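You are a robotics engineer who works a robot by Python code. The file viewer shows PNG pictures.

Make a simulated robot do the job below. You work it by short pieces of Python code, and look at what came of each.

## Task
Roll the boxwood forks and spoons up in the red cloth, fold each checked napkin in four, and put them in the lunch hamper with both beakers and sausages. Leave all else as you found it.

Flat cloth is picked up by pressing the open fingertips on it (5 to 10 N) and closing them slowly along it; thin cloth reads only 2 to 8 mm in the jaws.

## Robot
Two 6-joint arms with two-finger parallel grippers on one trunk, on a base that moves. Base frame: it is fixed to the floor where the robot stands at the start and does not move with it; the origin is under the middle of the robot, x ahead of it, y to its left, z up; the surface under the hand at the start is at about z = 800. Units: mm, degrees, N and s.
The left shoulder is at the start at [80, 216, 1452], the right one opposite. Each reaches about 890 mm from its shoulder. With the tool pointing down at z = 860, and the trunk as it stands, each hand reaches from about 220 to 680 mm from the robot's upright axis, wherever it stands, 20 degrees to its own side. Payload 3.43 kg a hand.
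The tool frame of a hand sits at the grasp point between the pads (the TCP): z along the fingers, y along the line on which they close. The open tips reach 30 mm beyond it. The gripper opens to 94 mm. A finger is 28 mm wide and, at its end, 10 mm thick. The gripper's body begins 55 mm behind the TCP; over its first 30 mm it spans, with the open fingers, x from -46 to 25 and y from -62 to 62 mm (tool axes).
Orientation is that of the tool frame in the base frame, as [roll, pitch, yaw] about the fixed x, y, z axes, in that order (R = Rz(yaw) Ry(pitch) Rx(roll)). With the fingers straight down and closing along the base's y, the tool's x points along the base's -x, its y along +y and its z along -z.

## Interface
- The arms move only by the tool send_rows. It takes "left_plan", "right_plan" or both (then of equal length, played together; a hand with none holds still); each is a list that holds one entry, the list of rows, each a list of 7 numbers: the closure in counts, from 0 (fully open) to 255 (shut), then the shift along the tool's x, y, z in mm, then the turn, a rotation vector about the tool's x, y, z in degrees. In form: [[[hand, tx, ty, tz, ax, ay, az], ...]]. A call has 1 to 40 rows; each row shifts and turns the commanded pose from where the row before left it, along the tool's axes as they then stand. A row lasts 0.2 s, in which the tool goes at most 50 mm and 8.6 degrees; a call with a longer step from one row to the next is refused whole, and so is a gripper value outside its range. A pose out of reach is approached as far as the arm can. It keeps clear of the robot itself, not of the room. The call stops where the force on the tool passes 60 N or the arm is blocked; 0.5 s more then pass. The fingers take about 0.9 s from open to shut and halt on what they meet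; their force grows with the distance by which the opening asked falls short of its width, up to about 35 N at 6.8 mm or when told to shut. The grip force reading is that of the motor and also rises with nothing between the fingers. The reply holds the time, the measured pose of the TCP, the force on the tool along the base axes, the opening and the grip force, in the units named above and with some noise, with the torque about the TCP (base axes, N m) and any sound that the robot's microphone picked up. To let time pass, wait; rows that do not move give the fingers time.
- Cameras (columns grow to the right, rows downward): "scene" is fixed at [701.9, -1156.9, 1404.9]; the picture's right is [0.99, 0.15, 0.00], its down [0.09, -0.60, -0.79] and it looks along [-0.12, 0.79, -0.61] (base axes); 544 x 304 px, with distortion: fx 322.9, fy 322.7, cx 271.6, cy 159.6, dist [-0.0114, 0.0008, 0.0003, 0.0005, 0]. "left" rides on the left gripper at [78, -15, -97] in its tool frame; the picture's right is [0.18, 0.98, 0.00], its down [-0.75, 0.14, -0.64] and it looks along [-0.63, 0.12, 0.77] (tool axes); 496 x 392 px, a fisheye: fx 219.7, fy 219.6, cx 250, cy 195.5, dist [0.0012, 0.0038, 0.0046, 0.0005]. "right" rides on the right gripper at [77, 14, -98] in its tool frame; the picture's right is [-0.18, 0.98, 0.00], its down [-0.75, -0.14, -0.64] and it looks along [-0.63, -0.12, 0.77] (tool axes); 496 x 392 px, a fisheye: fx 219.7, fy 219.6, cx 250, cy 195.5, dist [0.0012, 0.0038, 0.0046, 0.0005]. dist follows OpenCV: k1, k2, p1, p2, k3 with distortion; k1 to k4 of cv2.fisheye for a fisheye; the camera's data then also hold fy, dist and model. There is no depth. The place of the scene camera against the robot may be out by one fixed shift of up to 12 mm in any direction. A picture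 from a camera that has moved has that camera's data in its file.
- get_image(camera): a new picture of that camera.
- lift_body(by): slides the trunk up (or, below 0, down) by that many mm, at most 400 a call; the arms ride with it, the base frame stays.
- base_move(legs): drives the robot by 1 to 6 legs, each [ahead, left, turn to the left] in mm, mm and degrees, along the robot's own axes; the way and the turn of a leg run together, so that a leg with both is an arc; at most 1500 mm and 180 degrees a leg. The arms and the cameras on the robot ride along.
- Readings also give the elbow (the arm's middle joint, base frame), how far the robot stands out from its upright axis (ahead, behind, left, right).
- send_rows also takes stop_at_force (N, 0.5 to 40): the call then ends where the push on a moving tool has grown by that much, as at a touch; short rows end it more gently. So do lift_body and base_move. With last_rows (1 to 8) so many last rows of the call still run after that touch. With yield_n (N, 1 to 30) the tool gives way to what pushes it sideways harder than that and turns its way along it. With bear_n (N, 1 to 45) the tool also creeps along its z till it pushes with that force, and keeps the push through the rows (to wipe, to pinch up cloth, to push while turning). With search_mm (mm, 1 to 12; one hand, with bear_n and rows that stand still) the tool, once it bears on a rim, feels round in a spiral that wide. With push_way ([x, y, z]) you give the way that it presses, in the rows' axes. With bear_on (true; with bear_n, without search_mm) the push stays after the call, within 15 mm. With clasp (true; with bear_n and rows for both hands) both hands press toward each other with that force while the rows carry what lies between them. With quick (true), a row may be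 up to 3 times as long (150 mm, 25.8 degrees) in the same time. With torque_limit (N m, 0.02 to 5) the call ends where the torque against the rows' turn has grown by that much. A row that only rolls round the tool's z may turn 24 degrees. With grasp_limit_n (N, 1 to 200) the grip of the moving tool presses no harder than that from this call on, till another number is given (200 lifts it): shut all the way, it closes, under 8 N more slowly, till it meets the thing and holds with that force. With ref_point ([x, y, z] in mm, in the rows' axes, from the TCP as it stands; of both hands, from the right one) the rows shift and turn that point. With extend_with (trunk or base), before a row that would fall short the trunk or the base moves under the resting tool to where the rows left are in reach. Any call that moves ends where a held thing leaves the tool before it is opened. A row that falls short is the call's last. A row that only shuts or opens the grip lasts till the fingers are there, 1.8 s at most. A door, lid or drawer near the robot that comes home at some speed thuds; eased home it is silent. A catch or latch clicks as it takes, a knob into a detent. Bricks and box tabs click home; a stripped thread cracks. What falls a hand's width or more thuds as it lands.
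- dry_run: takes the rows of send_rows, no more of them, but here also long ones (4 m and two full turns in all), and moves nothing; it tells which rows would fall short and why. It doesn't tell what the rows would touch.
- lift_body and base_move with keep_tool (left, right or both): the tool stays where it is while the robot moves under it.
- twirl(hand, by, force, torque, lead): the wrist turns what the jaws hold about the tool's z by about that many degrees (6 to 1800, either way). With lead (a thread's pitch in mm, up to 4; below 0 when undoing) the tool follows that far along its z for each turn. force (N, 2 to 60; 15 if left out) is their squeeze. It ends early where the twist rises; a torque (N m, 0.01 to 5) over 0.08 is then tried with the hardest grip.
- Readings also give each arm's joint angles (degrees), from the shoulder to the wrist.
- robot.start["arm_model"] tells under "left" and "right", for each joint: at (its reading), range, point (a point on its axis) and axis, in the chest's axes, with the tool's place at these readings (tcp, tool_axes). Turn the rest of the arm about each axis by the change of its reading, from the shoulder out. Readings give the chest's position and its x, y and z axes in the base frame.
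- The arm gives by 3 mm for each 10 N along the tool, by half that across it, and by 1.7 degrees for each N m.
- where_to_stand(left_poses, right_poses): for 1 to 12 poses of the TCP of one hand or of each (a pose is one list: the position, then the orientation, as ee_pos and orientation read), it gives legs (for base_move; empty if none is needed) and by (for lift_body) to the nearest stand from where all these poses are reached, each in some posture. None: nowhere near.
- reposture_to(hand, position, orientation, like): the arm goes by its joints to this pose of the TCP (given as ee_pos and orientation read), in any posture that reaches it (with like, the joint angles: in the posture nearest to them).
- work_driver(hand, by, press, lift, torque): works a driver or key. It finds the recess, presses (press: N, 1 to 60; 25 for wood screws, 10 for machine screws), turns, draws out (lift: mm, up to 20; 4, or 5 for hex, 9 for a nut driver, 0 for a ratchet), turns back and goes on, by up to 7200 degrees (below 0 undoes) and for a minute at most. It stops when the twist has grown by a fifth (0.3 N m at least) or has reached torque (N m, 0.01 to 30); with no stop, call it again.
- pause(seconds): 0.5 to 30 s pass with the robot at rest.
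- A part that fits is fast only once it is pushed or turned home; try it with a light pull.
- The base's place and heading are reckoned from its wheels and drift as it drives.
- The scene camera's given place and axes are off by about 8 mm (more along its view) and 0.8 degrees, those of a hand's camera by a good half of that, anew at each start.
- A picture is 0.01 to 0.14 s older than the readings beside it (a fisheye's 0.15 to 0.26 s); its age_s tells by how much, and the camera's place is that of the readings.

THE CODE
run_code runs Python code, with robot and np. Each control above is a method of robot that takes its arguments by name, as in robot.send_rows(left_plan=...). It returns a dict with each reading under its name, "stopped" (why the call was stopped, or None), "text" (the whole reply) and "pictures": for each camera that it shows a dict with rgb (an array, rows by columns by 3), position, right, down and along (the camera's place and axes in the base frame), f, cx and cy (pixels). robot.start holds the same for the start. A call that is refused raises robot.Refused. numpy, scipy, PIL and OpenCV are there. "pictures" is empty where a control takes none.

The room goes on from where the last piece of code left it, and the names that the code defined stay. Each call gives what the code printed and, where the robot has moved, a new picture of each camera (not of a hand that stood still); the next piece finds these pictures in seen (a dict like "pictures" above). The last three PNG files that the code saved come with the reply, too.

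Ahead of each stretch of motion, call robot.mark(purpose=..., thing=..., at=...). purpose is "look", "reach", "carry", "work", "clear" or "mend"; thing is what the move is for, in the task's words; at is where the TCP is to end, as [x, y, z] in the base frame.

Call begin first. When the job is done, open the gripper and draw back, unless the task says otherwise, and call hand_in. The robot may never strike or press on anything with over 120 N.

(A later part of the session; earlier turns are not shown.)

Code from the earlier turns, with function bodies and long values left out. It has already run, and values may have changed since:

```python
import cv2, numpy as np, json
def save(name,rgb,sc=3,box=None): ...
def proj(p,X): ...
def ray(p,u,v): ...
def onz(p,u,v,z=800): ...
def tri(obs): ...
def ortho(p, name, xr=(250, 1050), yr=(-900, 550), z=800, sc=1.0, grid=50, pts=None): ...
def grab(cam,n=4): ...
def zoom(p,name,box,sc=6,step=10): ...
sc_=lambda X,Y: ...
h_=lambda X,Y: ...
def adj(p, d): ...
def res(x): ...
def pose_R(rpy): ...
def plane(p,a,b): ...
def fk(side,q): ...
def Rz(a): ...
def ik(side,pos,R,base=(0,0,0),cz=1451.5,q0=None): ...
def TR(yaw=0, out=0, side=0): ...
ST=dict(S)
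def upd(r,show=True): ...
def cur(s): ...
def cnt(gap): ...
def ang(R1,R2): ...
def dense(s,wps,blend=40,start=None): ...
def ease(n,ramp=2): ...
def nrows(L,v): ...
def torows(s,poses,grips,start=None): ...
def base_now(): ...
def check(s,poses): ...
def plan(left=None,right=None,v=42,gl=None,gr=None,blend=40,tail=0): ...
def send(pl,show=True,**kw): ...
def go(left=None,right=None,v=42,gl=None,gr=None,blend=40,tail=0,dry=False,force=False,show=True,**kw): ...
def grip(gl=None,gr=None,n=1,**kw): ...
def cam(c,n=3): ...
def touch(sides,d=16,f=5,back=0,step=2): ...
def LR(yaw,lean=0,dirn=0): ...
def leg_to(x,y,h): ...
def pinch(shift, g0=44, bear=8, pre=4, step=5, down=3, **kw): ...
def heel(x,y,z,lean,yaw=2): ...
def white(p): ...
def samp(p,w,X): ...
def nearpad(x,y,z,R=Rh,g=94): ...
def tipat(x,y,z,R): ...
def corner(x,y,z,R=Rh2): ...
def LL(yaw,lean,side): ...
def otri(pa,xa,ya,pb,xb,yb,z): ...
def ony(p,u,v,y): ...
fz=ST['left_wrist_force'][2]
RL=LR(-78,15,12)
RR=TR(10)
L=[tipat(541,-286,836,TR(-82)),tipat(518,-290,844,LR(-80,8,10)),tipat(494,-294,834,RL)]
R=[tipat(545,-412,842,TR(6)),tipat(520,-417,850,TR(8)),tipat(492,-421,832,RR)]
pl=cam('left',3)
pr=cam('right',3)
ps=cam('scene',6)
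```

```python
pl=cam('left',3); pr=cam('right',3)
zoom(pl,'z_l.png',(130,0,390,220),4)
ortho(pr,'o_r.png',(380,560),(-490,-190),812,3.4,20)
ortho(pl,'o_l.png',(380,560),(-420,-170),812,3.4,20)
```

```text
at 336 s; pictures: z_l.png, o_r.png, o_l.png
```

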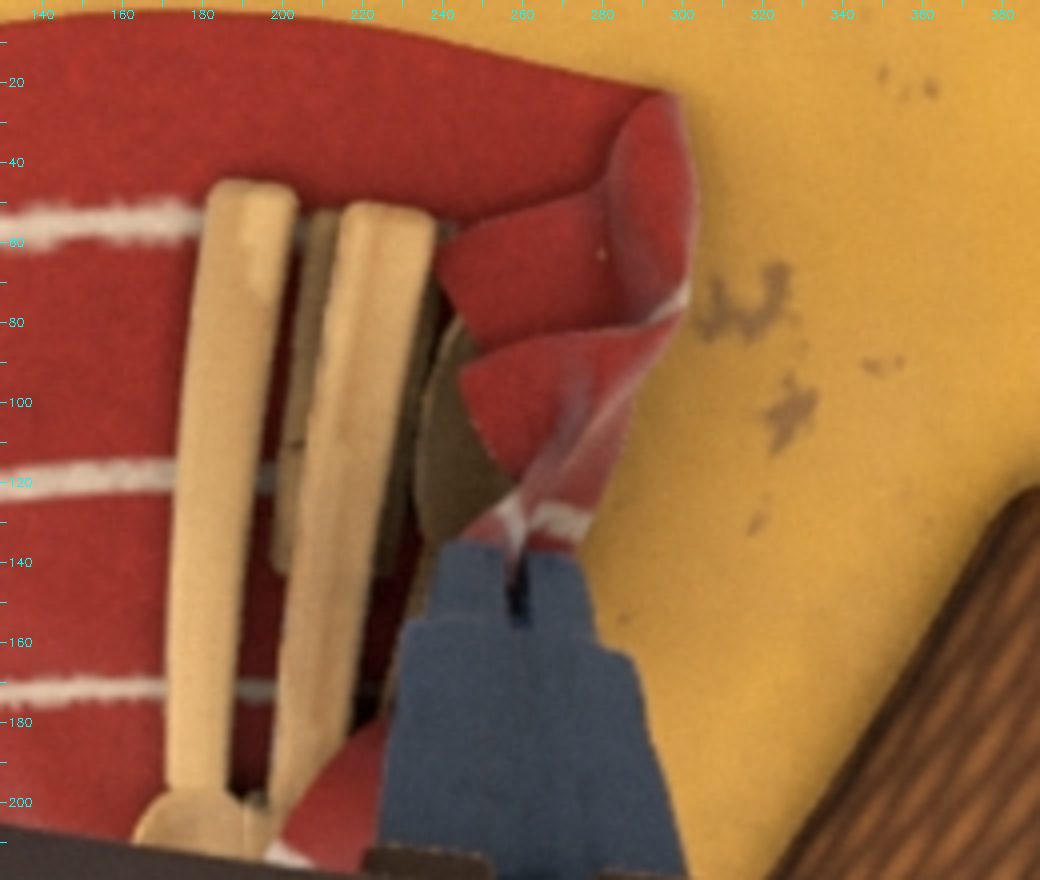

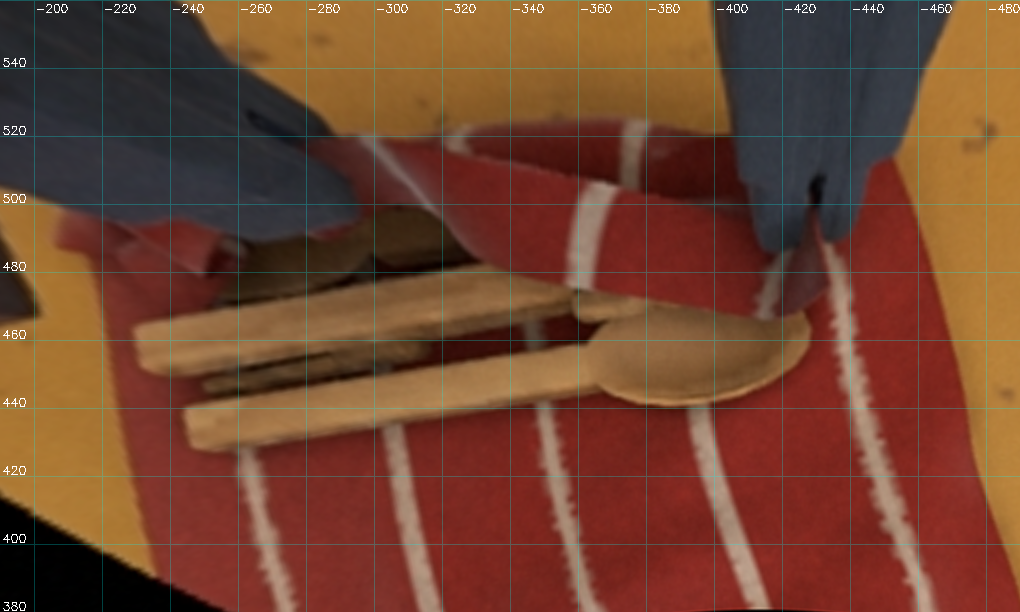

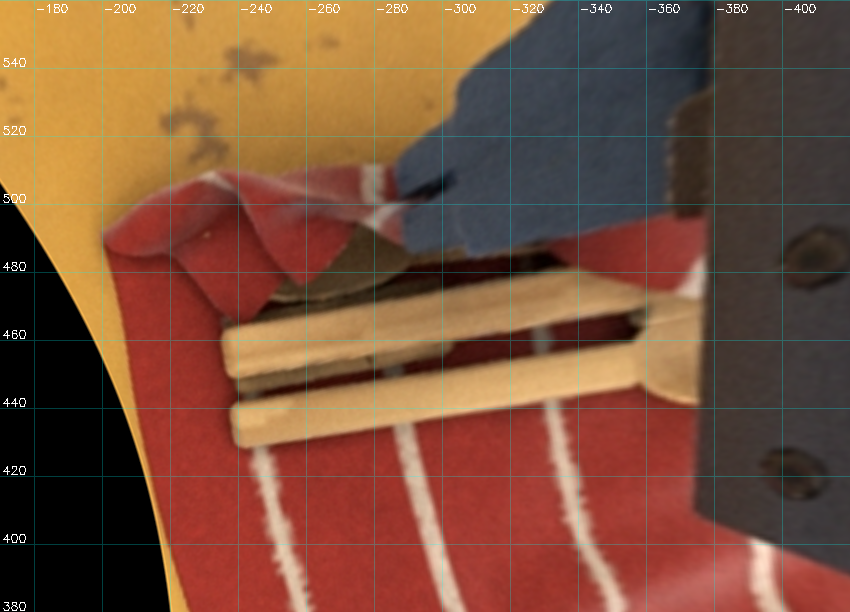

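```python
robot.mark(purpose='work',thing='red cloth',at=[465,-300,862])
r=go(left=[tipat(489,-296,833,RL),tipat(468,-300,833,RL)],right=[tipat(487,-421,831,RR),tipat(482,-422,832,RR)],v=6,blend=5,gl=lambda u:255 if u<0.25 else cnt(24),gr=lambda u:255 if u<0.25 else cnt(24),tail=2)
robot.mark(purpose='reach',thing='red cloth',at=[335,-275,890])
r=go(left=[tipat(455,-298,858,LR(-70,10,12)),tipat(380,-270,872,TR(-15))],right=[tipat(474,-428,860,RR),tipat(425,-455,872,TR(14))],v=30,blend=20,gl=lambda u:cnt(24+28*u),gr=lambda u:cnt(24+28*u))
pl=cam('left',3); pr=cam('right',3); ps=cam('scene',6)
zoom(ps,'z_s.png',(170,100,280,180),9)
ortho(pr,'o_r.png',(260,560),(-530,-190),803,3,20)
ortho(pl,'o_l.png',(260,560),(-530,-190),803,3,20)
```

```text
t 338.0 stopped None
  left [459.9, -300.8, 862.0] [164.8, 0.1, 102.0] F [3.0, 0.3, 1.2] gap 24.0 0.1
  right [483.1, -422.1, 861.5] [-179.9, -0.1, -169.9] F [2.5, -2.5, -0.5] gap 23.7 0.1
  > left joints allow a turn about the tool's z of: [130.0, -210.0]
  > right joints allow a turn about the tool's z of: [160.0, -180.0]
t 341.1 stopped None
  left [379.5, -270.6, 902.4] [179.6, 0.1, 165.1] F [2.4, -1.6, -0.2] gap 51.5 0.0
  right [424.3, -455.1, 902.8] [179.6, 0.2, -166.4] F [0.9, -2.1, -0.7] gap 52.2 0.1
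  > left joints allow a turn about the tool's z of: [180.0, -150.0]
  > right joints allow a turn about the tool's z of: [170.0, -170.0]
at 341 s; pictures: scene, right, left, z_s.png, o_r.png, o_l.png
```

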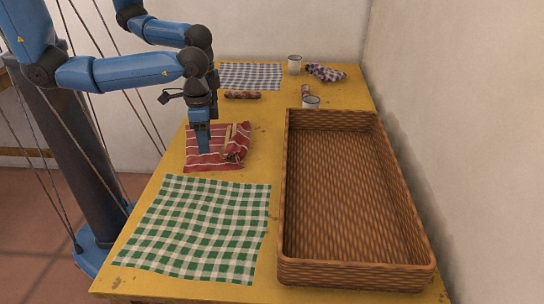

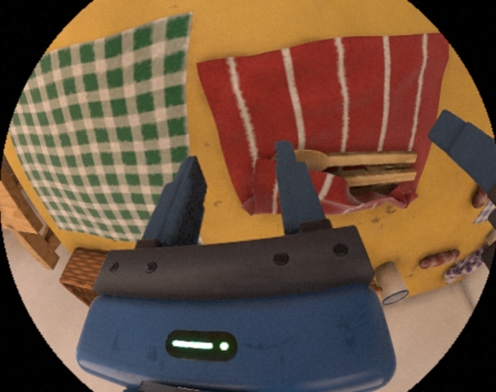

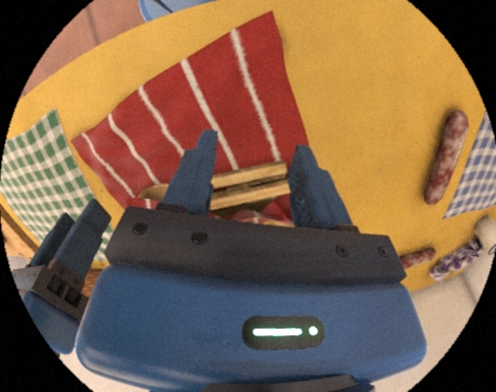

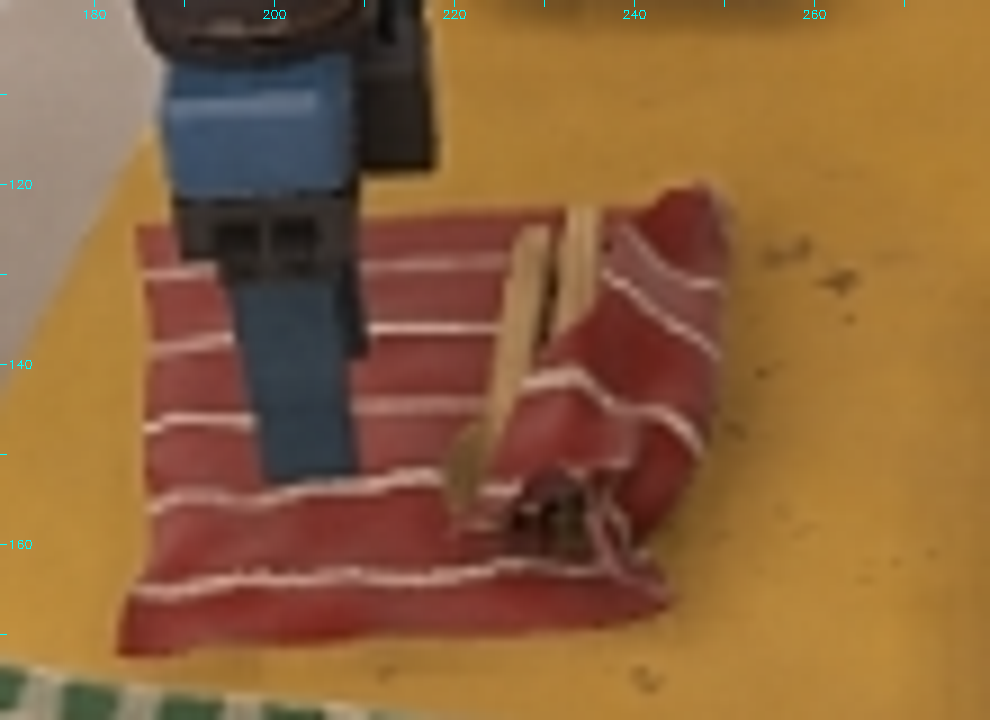

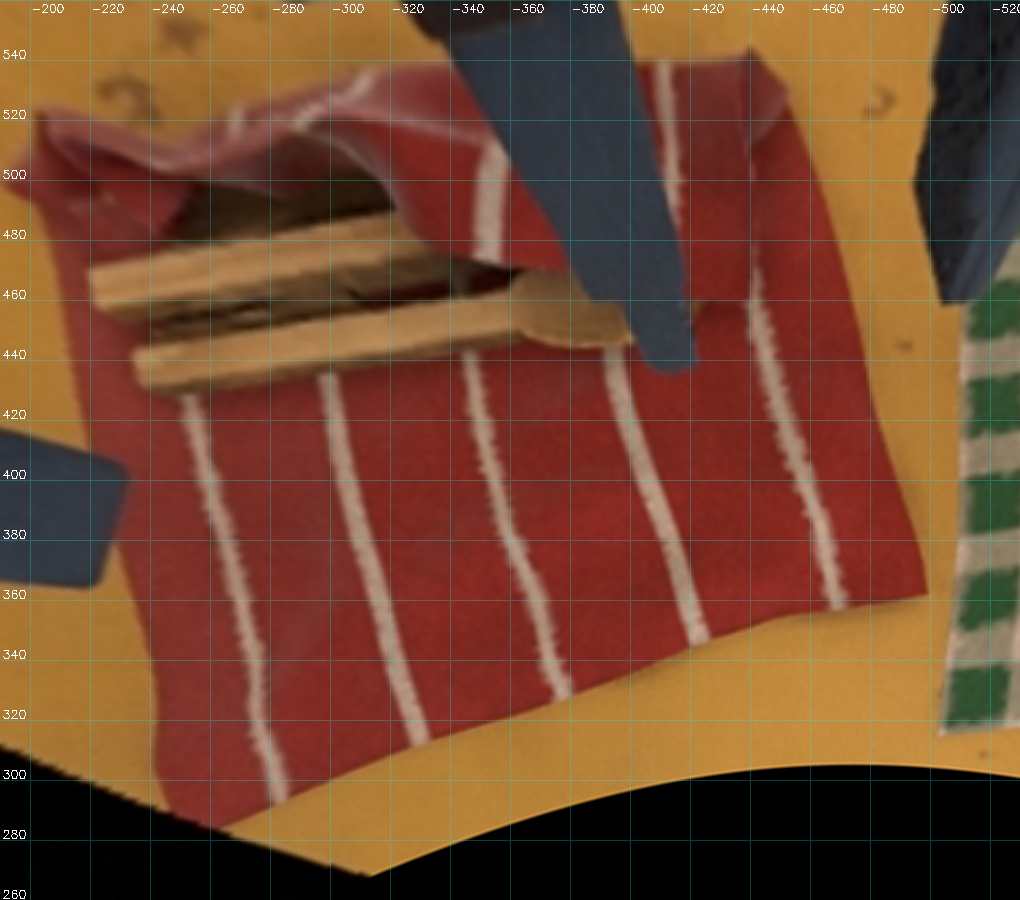

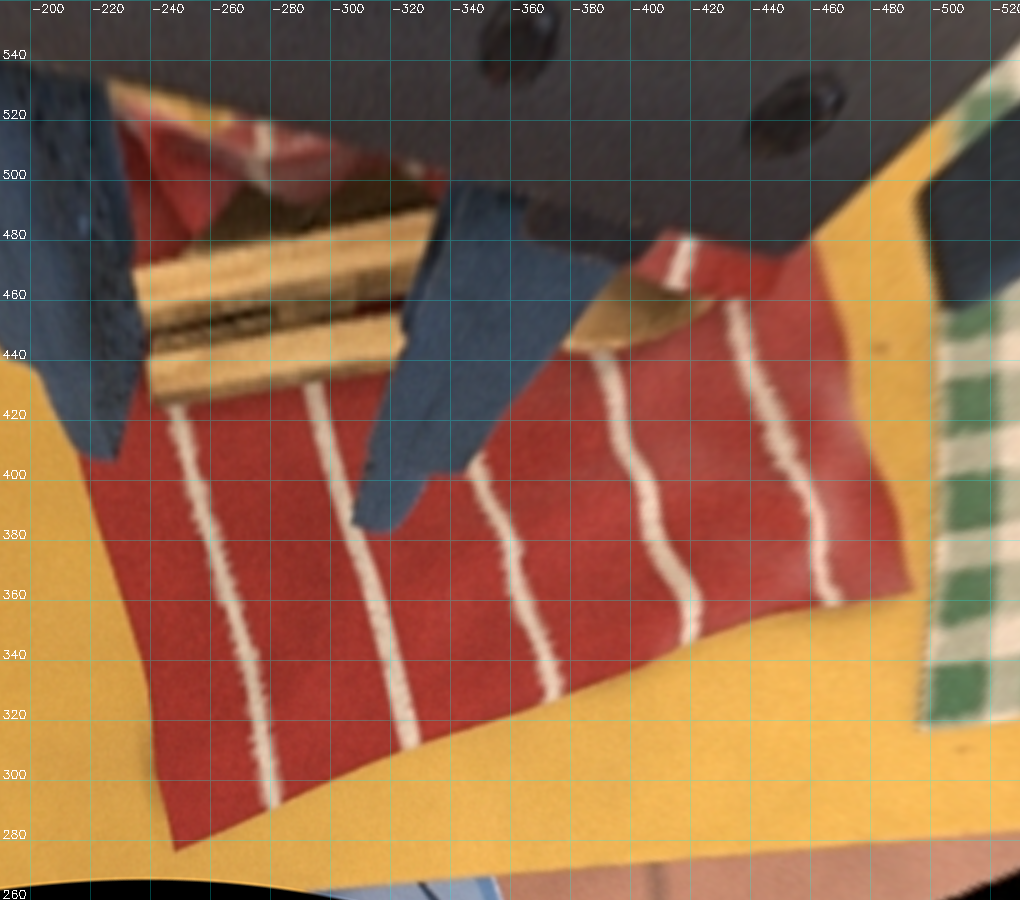

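```python
robot.mark(purpose='mend',thing='red cloth',at=[502,-245,885])
RL=TR(-76)
r=go(left=[tipat(440,-255,878,TR(-45)),tipat(498,-243,862,RL)],right=[tipat(372,-457,850,TR(16))],v=35,blend=25,gl=lambda u:cnt(52-16*u),gr=cnt(52))
pl=cam('left',3); pr=cam('right',3)
zoom(pl,'z_l.png',(150,30,390,230),5)
zoom(ps,'z_s.png',(220,105,270,150),18)
```

```text
t 343.9 stopped None
  left [499.3, -243.2, 891.5] [-179.7, 0.1, 103.8] F [0.2, -1.2, 1.2] gap 36.5 0.1
  right [372.1, -457.2, 879.8] [-179.8, 0.1, -163.8] F [1.6, -3.6, 0.7] gap 52.2 0.1
  > left joints allow a turn about the tool's z of: [110.0, -230.0]
  > right joints allow a turn about the tool's z of: [170.0, -170.0]
at 344 s; pictures: scene, right, left, z_l.png, z_s.png
```

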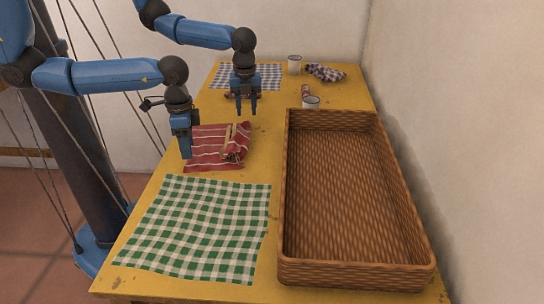

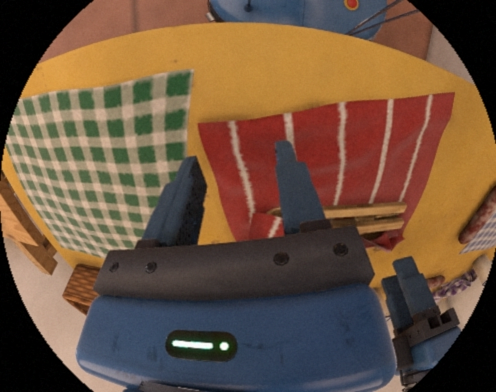

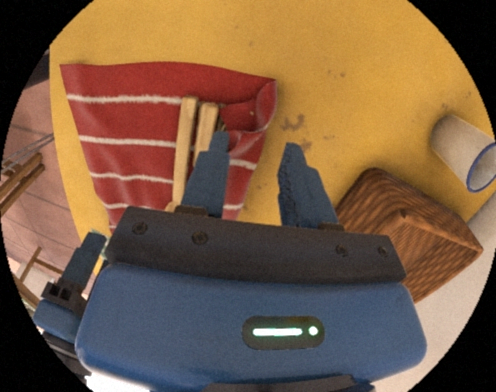

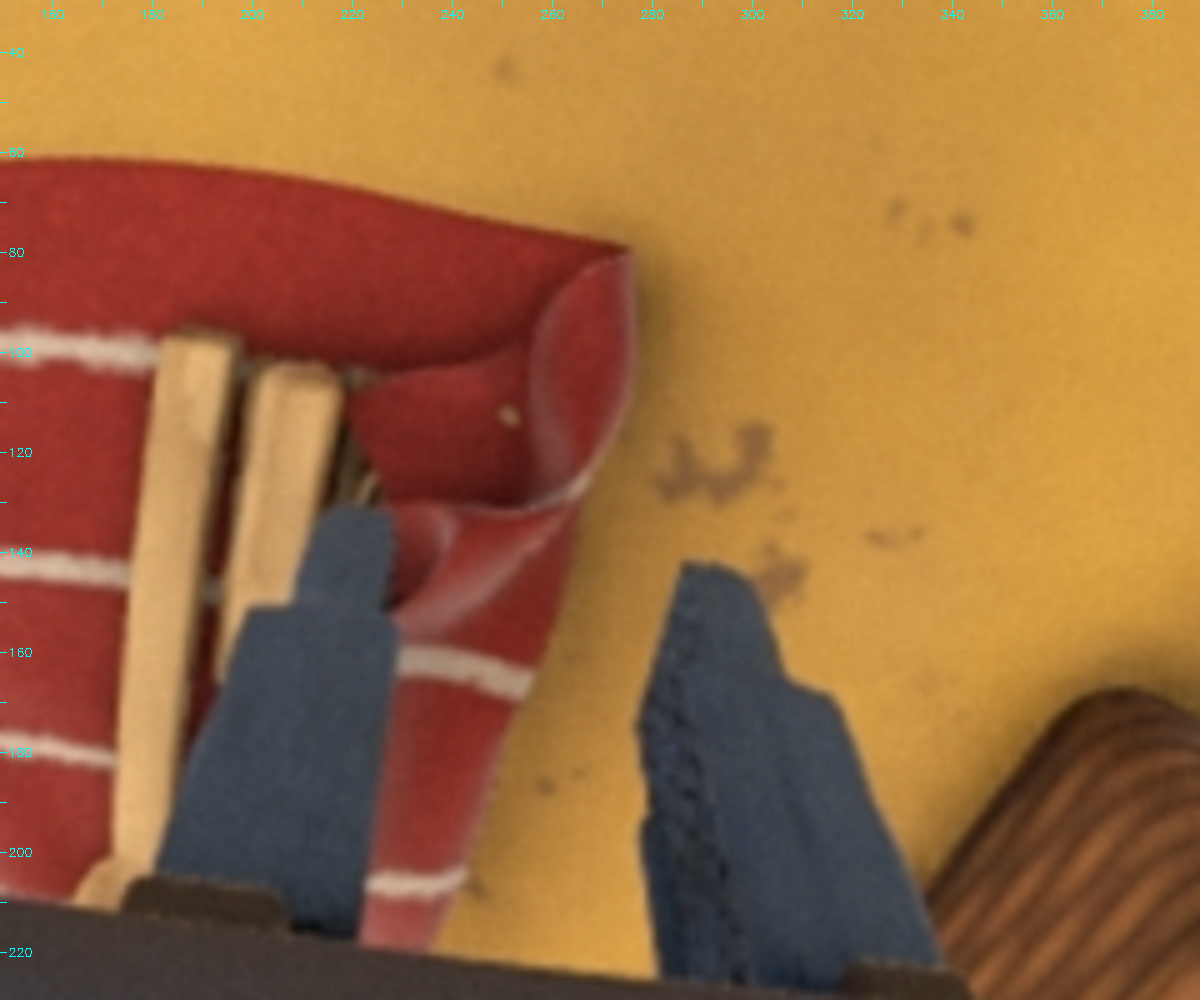

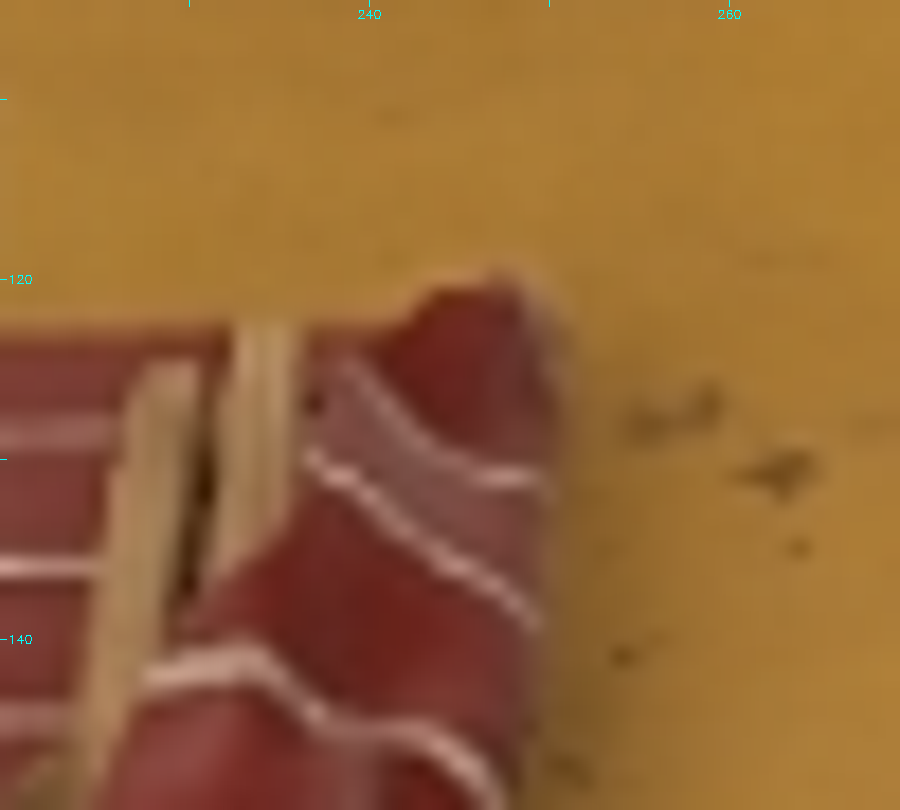

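```python
ps=cam('scene',6)
print('s2 edge',tri([(pl,226,160),(ps,238.6,124.2)]), ony(ps,238.6,124.2,-275), ony(ps,236.5,129.5,-315))
RL=LR(-76,18,194)
robot.mark(purpose='reach',thing='red cloth',at=[506,-270,850])
r=go(left=[tipat(495,-268,850,RL),tipat(497,-272,822,RL)],v=16,blend=12,gl=cnt(38),tail=1)
if ST['left_wrist_force'][2]<9:
    r=grip(gl=255)
pl=cam('left',3)
zoom(pl,'z_l.png',(150,30,390,230),4)
```

```text
s2 edge (array([ 481.69726515, -271.31728836,  832.53801476]), [array([-3.6, -0.5]), array([ 0.9, -0. ])]) [ 479.5 -275.   834.5] [ 482.  -315.   839.2]
t 346.4 stopped None
  left [505.6, -269.5, 850.5] [-162.2, 0.0, 104.2] F [1.7, -0.9, 1.6] gap 36.5 0.0
  right [372.2, -457.3, 879.7] [-179.8, 0.1, -163.8] F [1.6, -3.5, 0.9] gap 52.2 0.0
  > left joints allow a turn about the tool's z of: [110.0, -230.0]
t 347.5 stopped None
  left [505.7, -269.5, 850.4] [-162.3, 0.0, 104.2] F [1.9, -1.1, 1.8] gap 2.6 34.8
  right [372.1, -457.2, 879.8] [-179.8, 0.1, -163.8] F [1.6, -3.6, 0.8] gap 52.2 0.0
  > left joints allow a turn about the tool's z of: [110.0, -230.0]
at 348 s; pictures: scene, left, z_l.png
```

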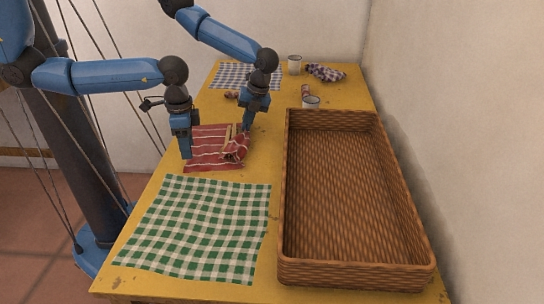

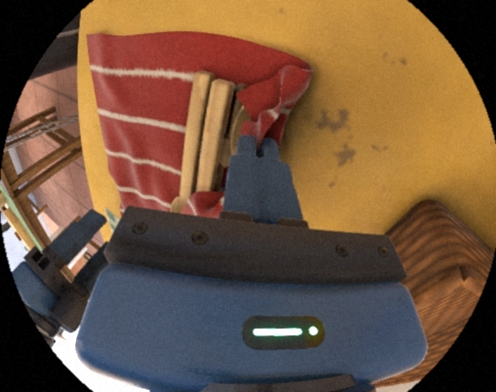

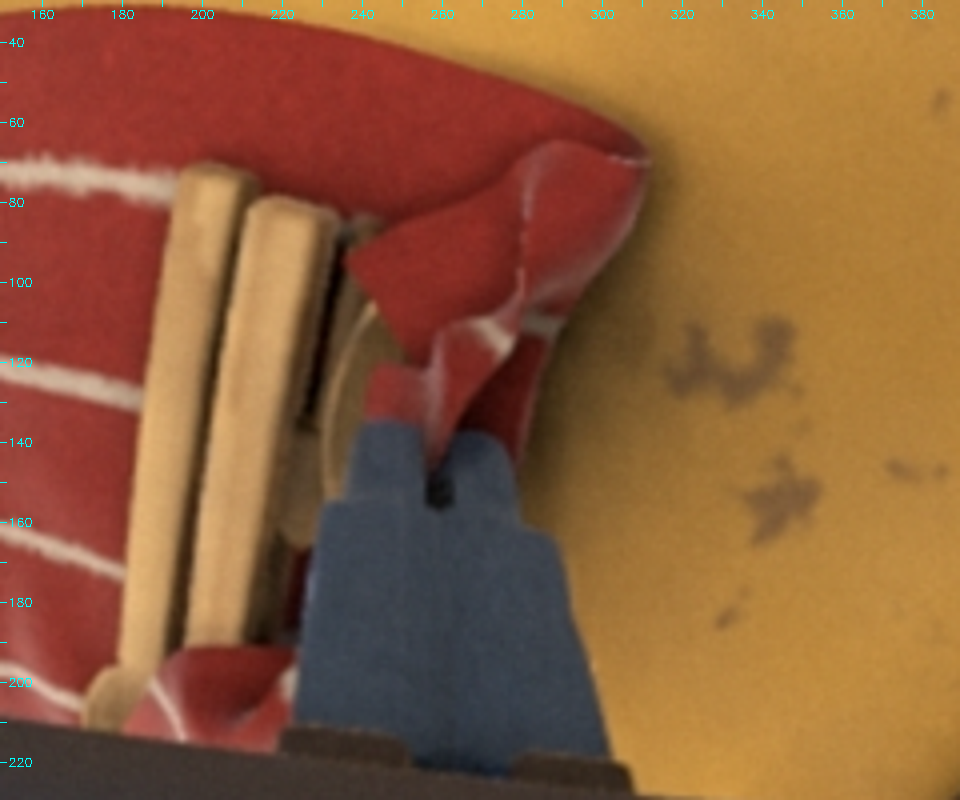

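```python
robot.mark(purpose='work',thing='red cloth',at=[438,-280,858])
RL=LR(-76,28,14)
r=go(left=[tipat(488,-272,836,LR(-76,5,194)),tipat(466,-274,840,LR(-76,14,14)),tipat(446,-277,834,RL)],v=10,blend=10,tail=1)
pl=cam('left',3); ps=cam('scene',6)
zoom(pl,'z_l.png',(130,10,390,230),4)
zoom(ps,'z_s.png',(170,100,280,180),9)
```

```text
t 353.2 stopped None
  left [431.8, -280.8, 860.5] [152.1, 0.0, 104.0] F [1.1, 0.5, 0.8] gap 2.6 35.2
  right [372.2, -457.3, 879.7] [-179.8, 0.1, -163.8] F [1.7, -3.5, 0.8] gap 52.2 0.1
  > left joints allow a turn about the tool's z of: [140.0, -200.0]
at 353 s; pictures: scene, left, z_l.png, z_s.png
```

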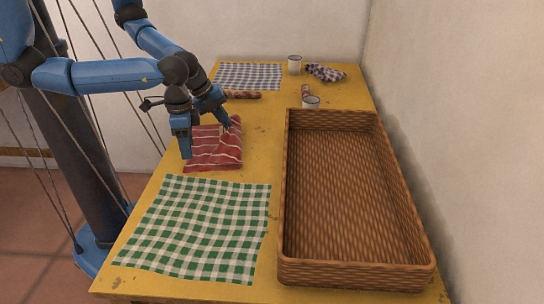

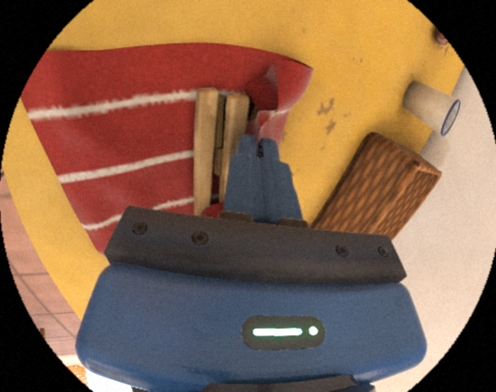

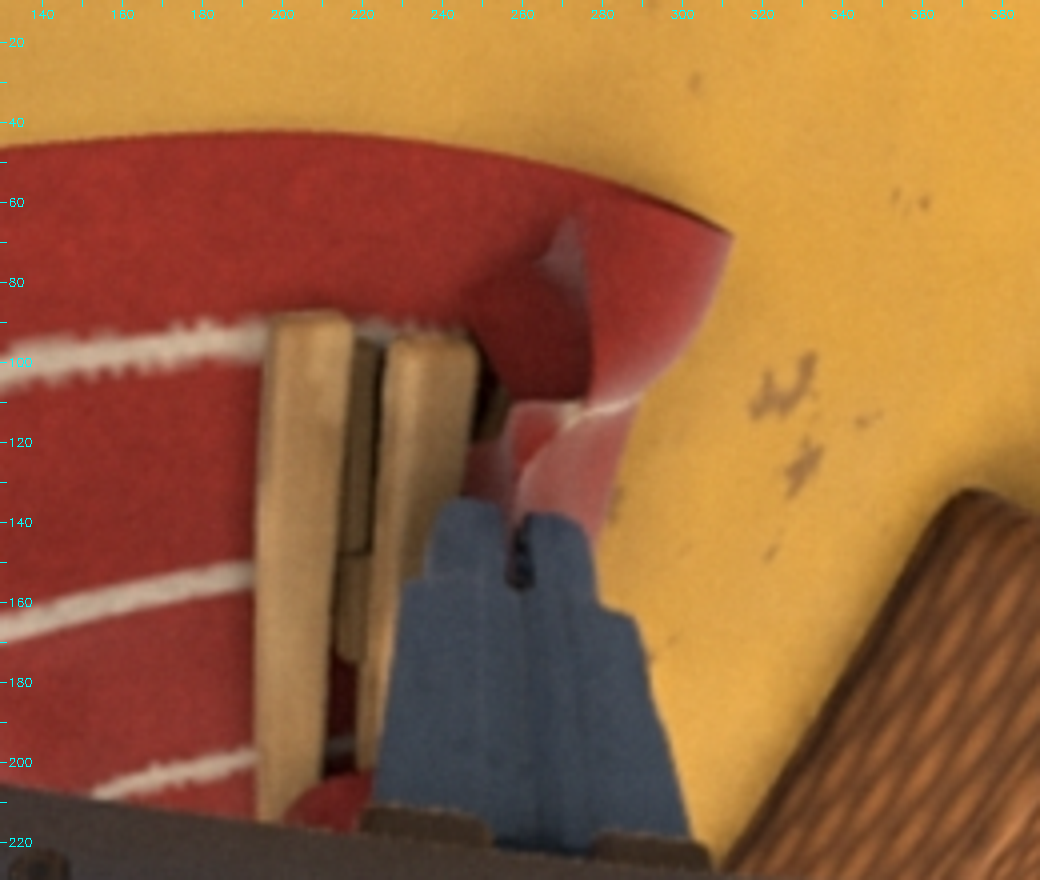

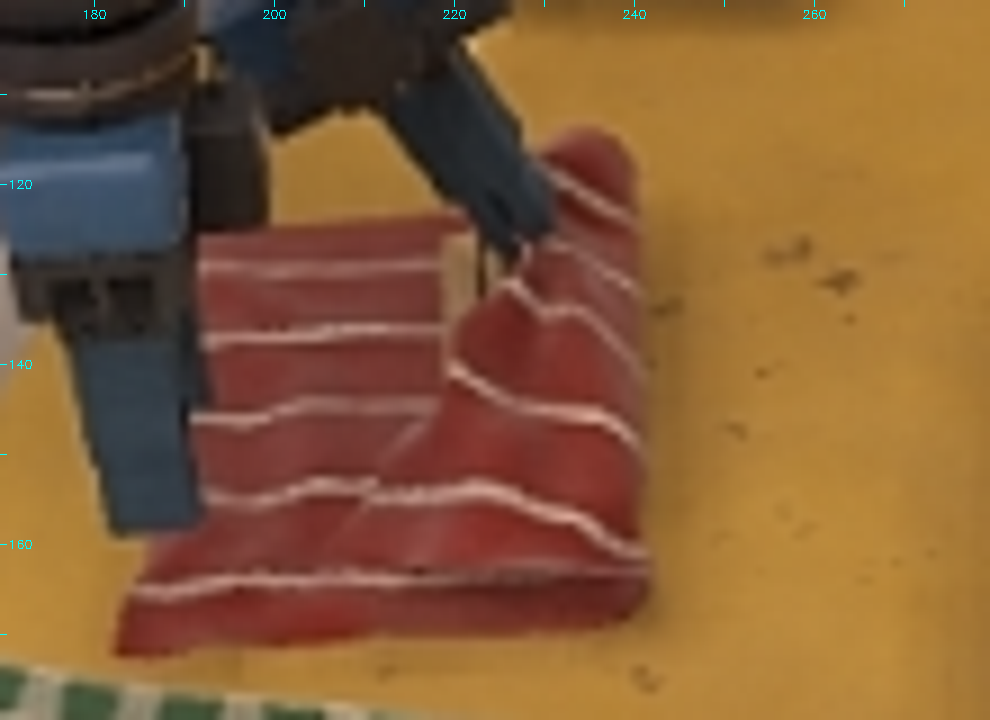

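```python
robot.mark(purpose='clear',thing='red cloth',at=[400,-285,880])
r=go(left=[tipat(440,-278,833,RL),tipat(422,-282,833,RL)],v=7,blend=5,gl=lambda u:255 if u<0.2 else cnt(24),tail=2)
robot.mark(purpose='reach',thing='red cloth',at=[310,-283,870])
r=go(left=[tipat(400,-284,856,LR(-66,20,14)),tipat(345,-280,865,TR(-10)),tipat(312,-280,845,TR(18))],v=32,blend=20,gl=lambda u:cnt(24+28*u))
pl=cam('left',3); pr=cam('right',3); ps=cam('scene',6)
zoom(ps,'z_s.png',(170,100,280,180),9)
ortho(pr,'o_r.png',(250,550),(-530,-190),803,3,20)
ortho(pl,'o_l.png',(220,450),(-450,-190),803,3,20)
```

```text
t 355.0 stopped None
  left [408.3, -285.3, 859.6] [152.1, 0.0, 104.0] F [1.9, 1.1, 1.9] gap 23.7 0.1
  right [372.0, -457.2, 879.8] [-179.8, 0.1, -163.8] F [1.5, -3.6, 0.8] gap 52.2 0.1
  > left joints allow a turn about the tool's z of: [140.0, -200.0]
t 359.4 stopped None
  left [312.0, -279.7, 875.3] [179.9, 0.1, -162.0] F [2.0, -1.0, 0.4] gap 51.5 0.1
  right [372.1, -457.2, 879.8] [-179.8, 0.1, -163.8] F [1.5, -3.7, 0.8] gap 52.2 0.0
  > left joints allow a turn about the tool's z of: [230.0, -110.0]
at 359 s; pictures: scene, left, z_s.png, o_r.png, o_l.png
```

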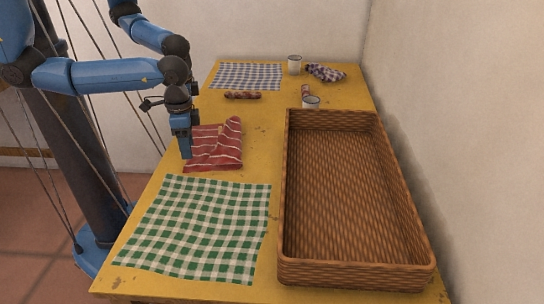

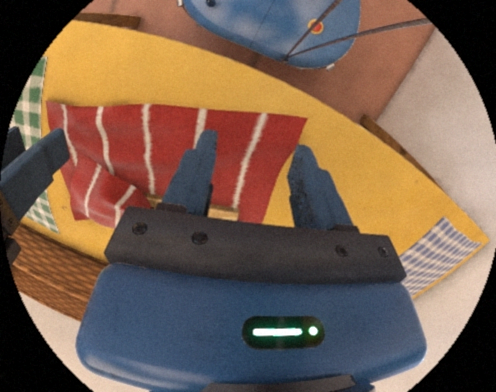

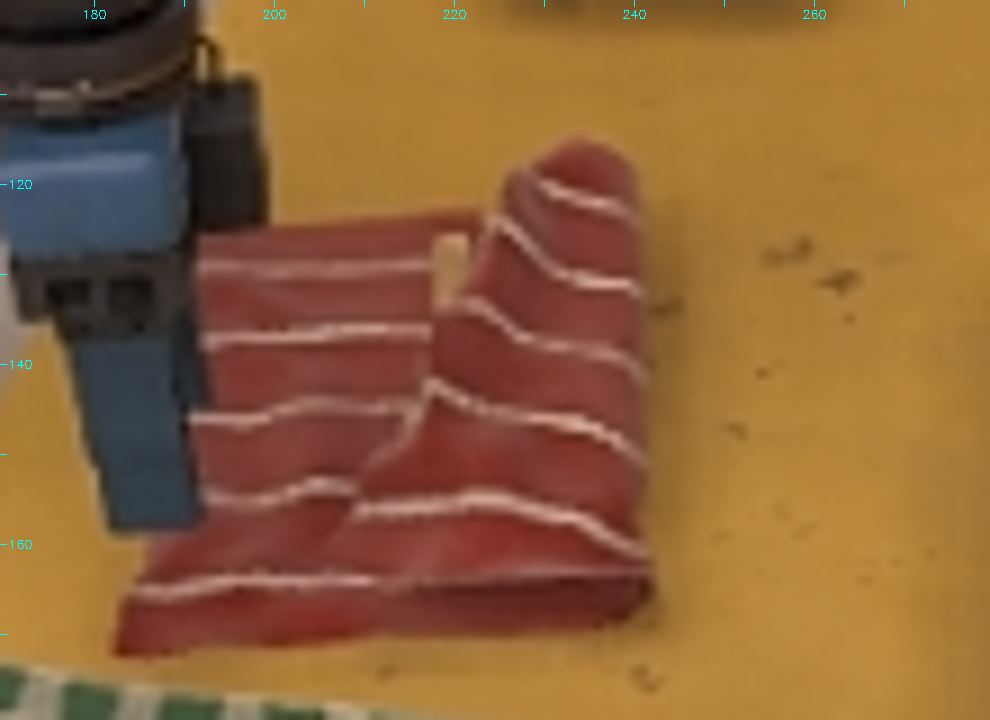

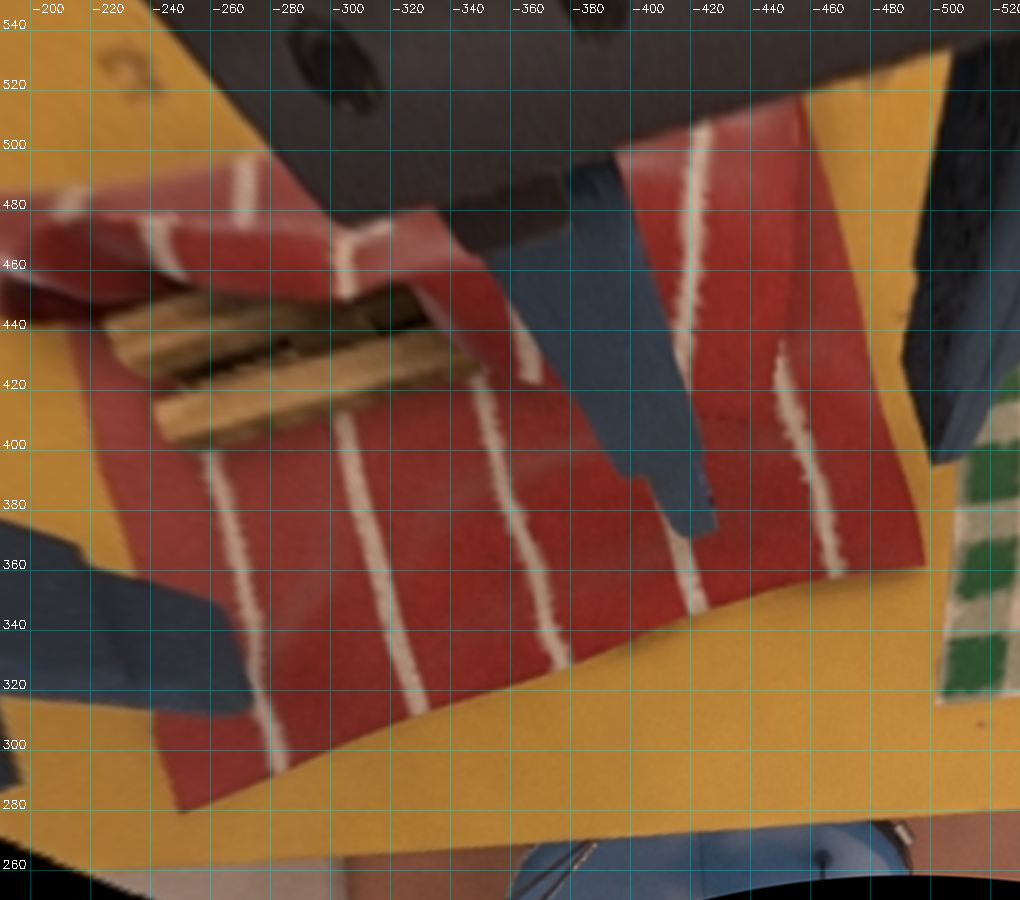

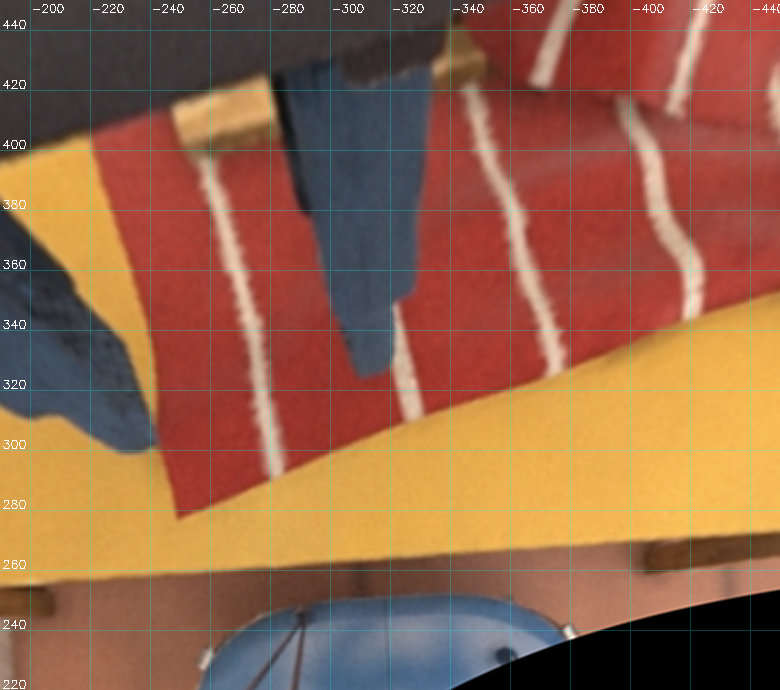

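```python
RL=TR(19); RR=TR(14)
robot.mark(purpose='reach',thing='red cloth',at=[307,-284,831])
r=go(left=[(np.array([307,-284,836.]),RL)],right=[(np.array([371,-453,836.]),RR)],v=22,gl=cnt(52),gr=cnt(52),tail=1)
r=pinch({'left':(4.6,-13.2),'right':(-3.6,13.5)},g0=52,bear=7,step=4.3,down=3)
PL0=cur('left')[0].copy(); PR0=cur('right')[0].copy()
nn=np.array([np.cos(np.radians(17)),np.sin(np.radians(17))]); uu=np.array([nn[1],-nn[0]])
def cw(P0,dxi,z,R,inw=0):
    q=P0[:2]+nn*dxi+uu*inw; return tipat(q[0],q[1],z,R)
if ST['left_finger_gap']>0.6 and ST['right_finger_gap']>0.6:
    robot.mark(purpose='work',thing='red cloth',at=[395,-272,932])
    path=[(8,836,0),(38,880,0),(82,901,5)]
    r=go(left=[cw(PL0,a,z,LR(18,l,197),1.5) for a,z,l in path],right=[cw(PR0,a,z,LR(16,l,197),-1.5) for a,z,l in path],v=16,blend=20)
pl=cam('left',3); pr=cam('right',3); ps=cam('scene',6)
zoom(ps,'z_s.png',(170,90,280,180),9)
```

```text
t 360.7 stopped None
  left [307.5, -283.9, 836.0] [-179.7, 0.0, -161.0] F [1.5, -0.7, 1.9] gap 51.5 0.0
  right [371.6, -453.1, 836.2] [-179.8, -0.3, -165.7] F [0.1, -2.1, 0.2] gap 52.2 0.1
  > left joints allow a turn about the tool's z of: [230.0, -110.0]
  > right joints allow a turn about the tool's z of: [160.0, -170.0]
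t 364.4 stopped None
  left [311.7, -297.8, 831.4] [180.0, 0.0, -161.2] F [0.1, 0.8, 6.7] gap 1.9 35.2
  right [368.1, -438.7, 831.1] [-179.9, 0.1, -165.8] F [1.5, -4.6, 7.8] gap 2.2 35.0
  > left joints allow a turn about the tool's z of: [230.0, -110.0]
  > right joints allow a turn about the tool's z of: [160.0, -170.0]
t 367.2 stopped None
  left [393.6, -273.9, 928.5] [180.0, -5.1, -161.9] F [0.3, -1.6, -0.7] gap 1.9 34.9
  right [448.5, -413.2, 927.8] [-180.0, -5.2, -164.3] F [0.2, -2.2, 1.3] gap 2.2 35.1
  > left joints allow a turn about the tool's z of: [210.0, -120.0]
  > right joints allow a turn about the tool's z of: [160.0, -170.0]
at 367 s; pictures: scene, right, left, z_s.png
```

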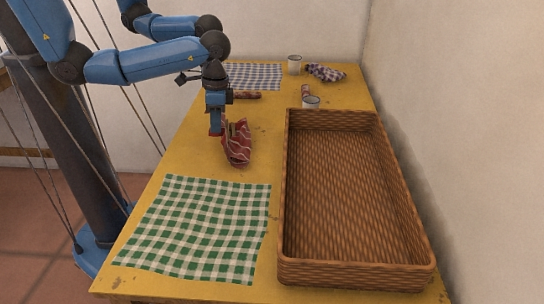

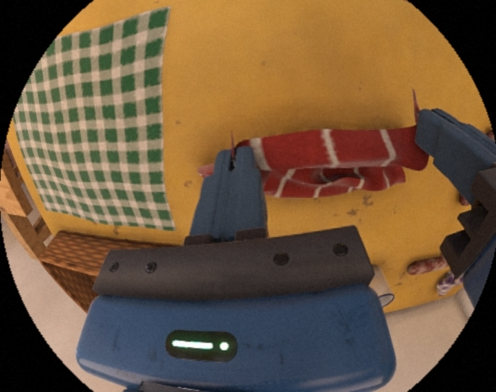

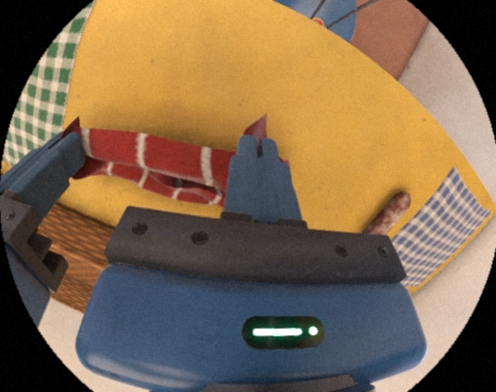

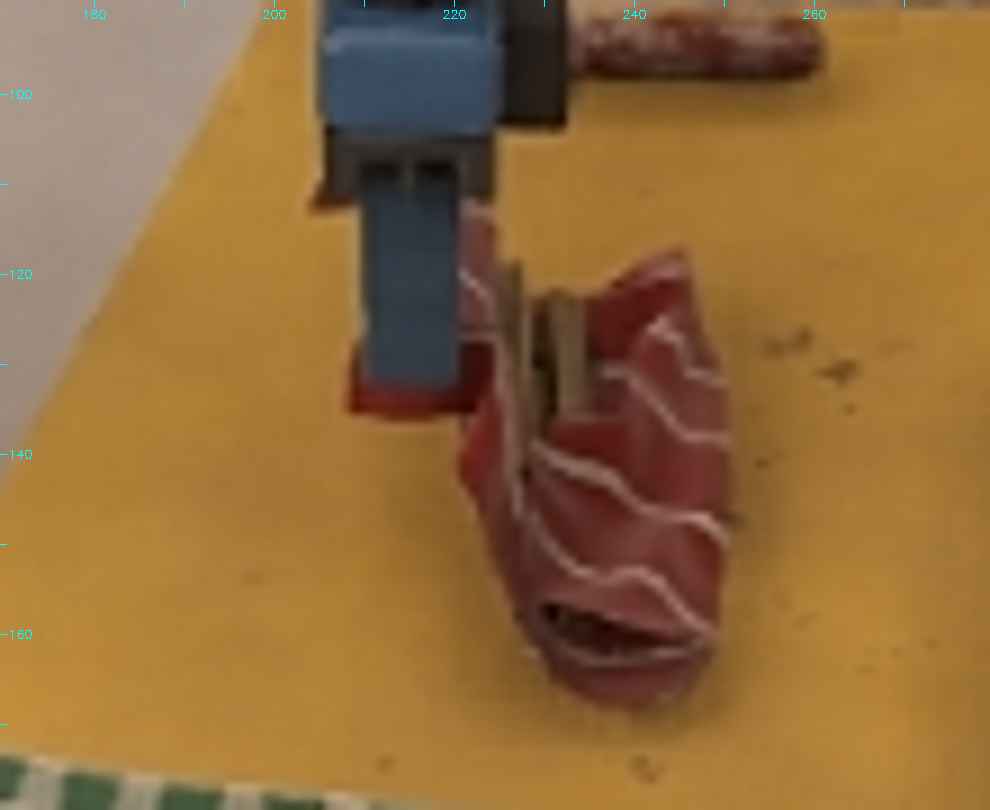

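```python
robot.mark(purpose='work',thing='red cloth',at=[330,-285,924])
def tp(side):
    p,R=cur(side); return p+R[:,2]*30
a=tp('left'); b=tp('right'); print(a,b,np.linalg.norm(a-b))
r=go(left=[tipat(330,-272,892,TR(9))],right=[tipat(352,-420,892,TR(8))],v=14,tail=1)
pl=cam('left',3); pr=cam('right',3); ps=cam('scene',6)
zoom(ps,'z_s.png',(150,90,260,180),9)
ortho(pr,'o_r.png',(300,520),(-500,-180),812,3,20)
```

```text
[ 391.06513717 -274.72852088  898.61876804] [ 445.88246289 -413.9357565   897.92346804] 149.613091302474
t 370.0 stopped None
  left [330.1, -272.3, 921.7] [-180.0, -0.1, -170.8] F [2.6, -1.6, 0.8] gap 1.9 34.8
  right [352.1, -420.1, 922.4] [-179.9, -0.3, -171.6] F [1.1, -0.9, -0.6] gap 2.2 34.8
  > left joints allow a turn about the tool's z of: [210.0, -120.0]
  > right joints allow a turn about the tool's z of: [150.0, -190.0]
at 370 s; pictures: scene, right, left, z_s.png, o_r.png
```

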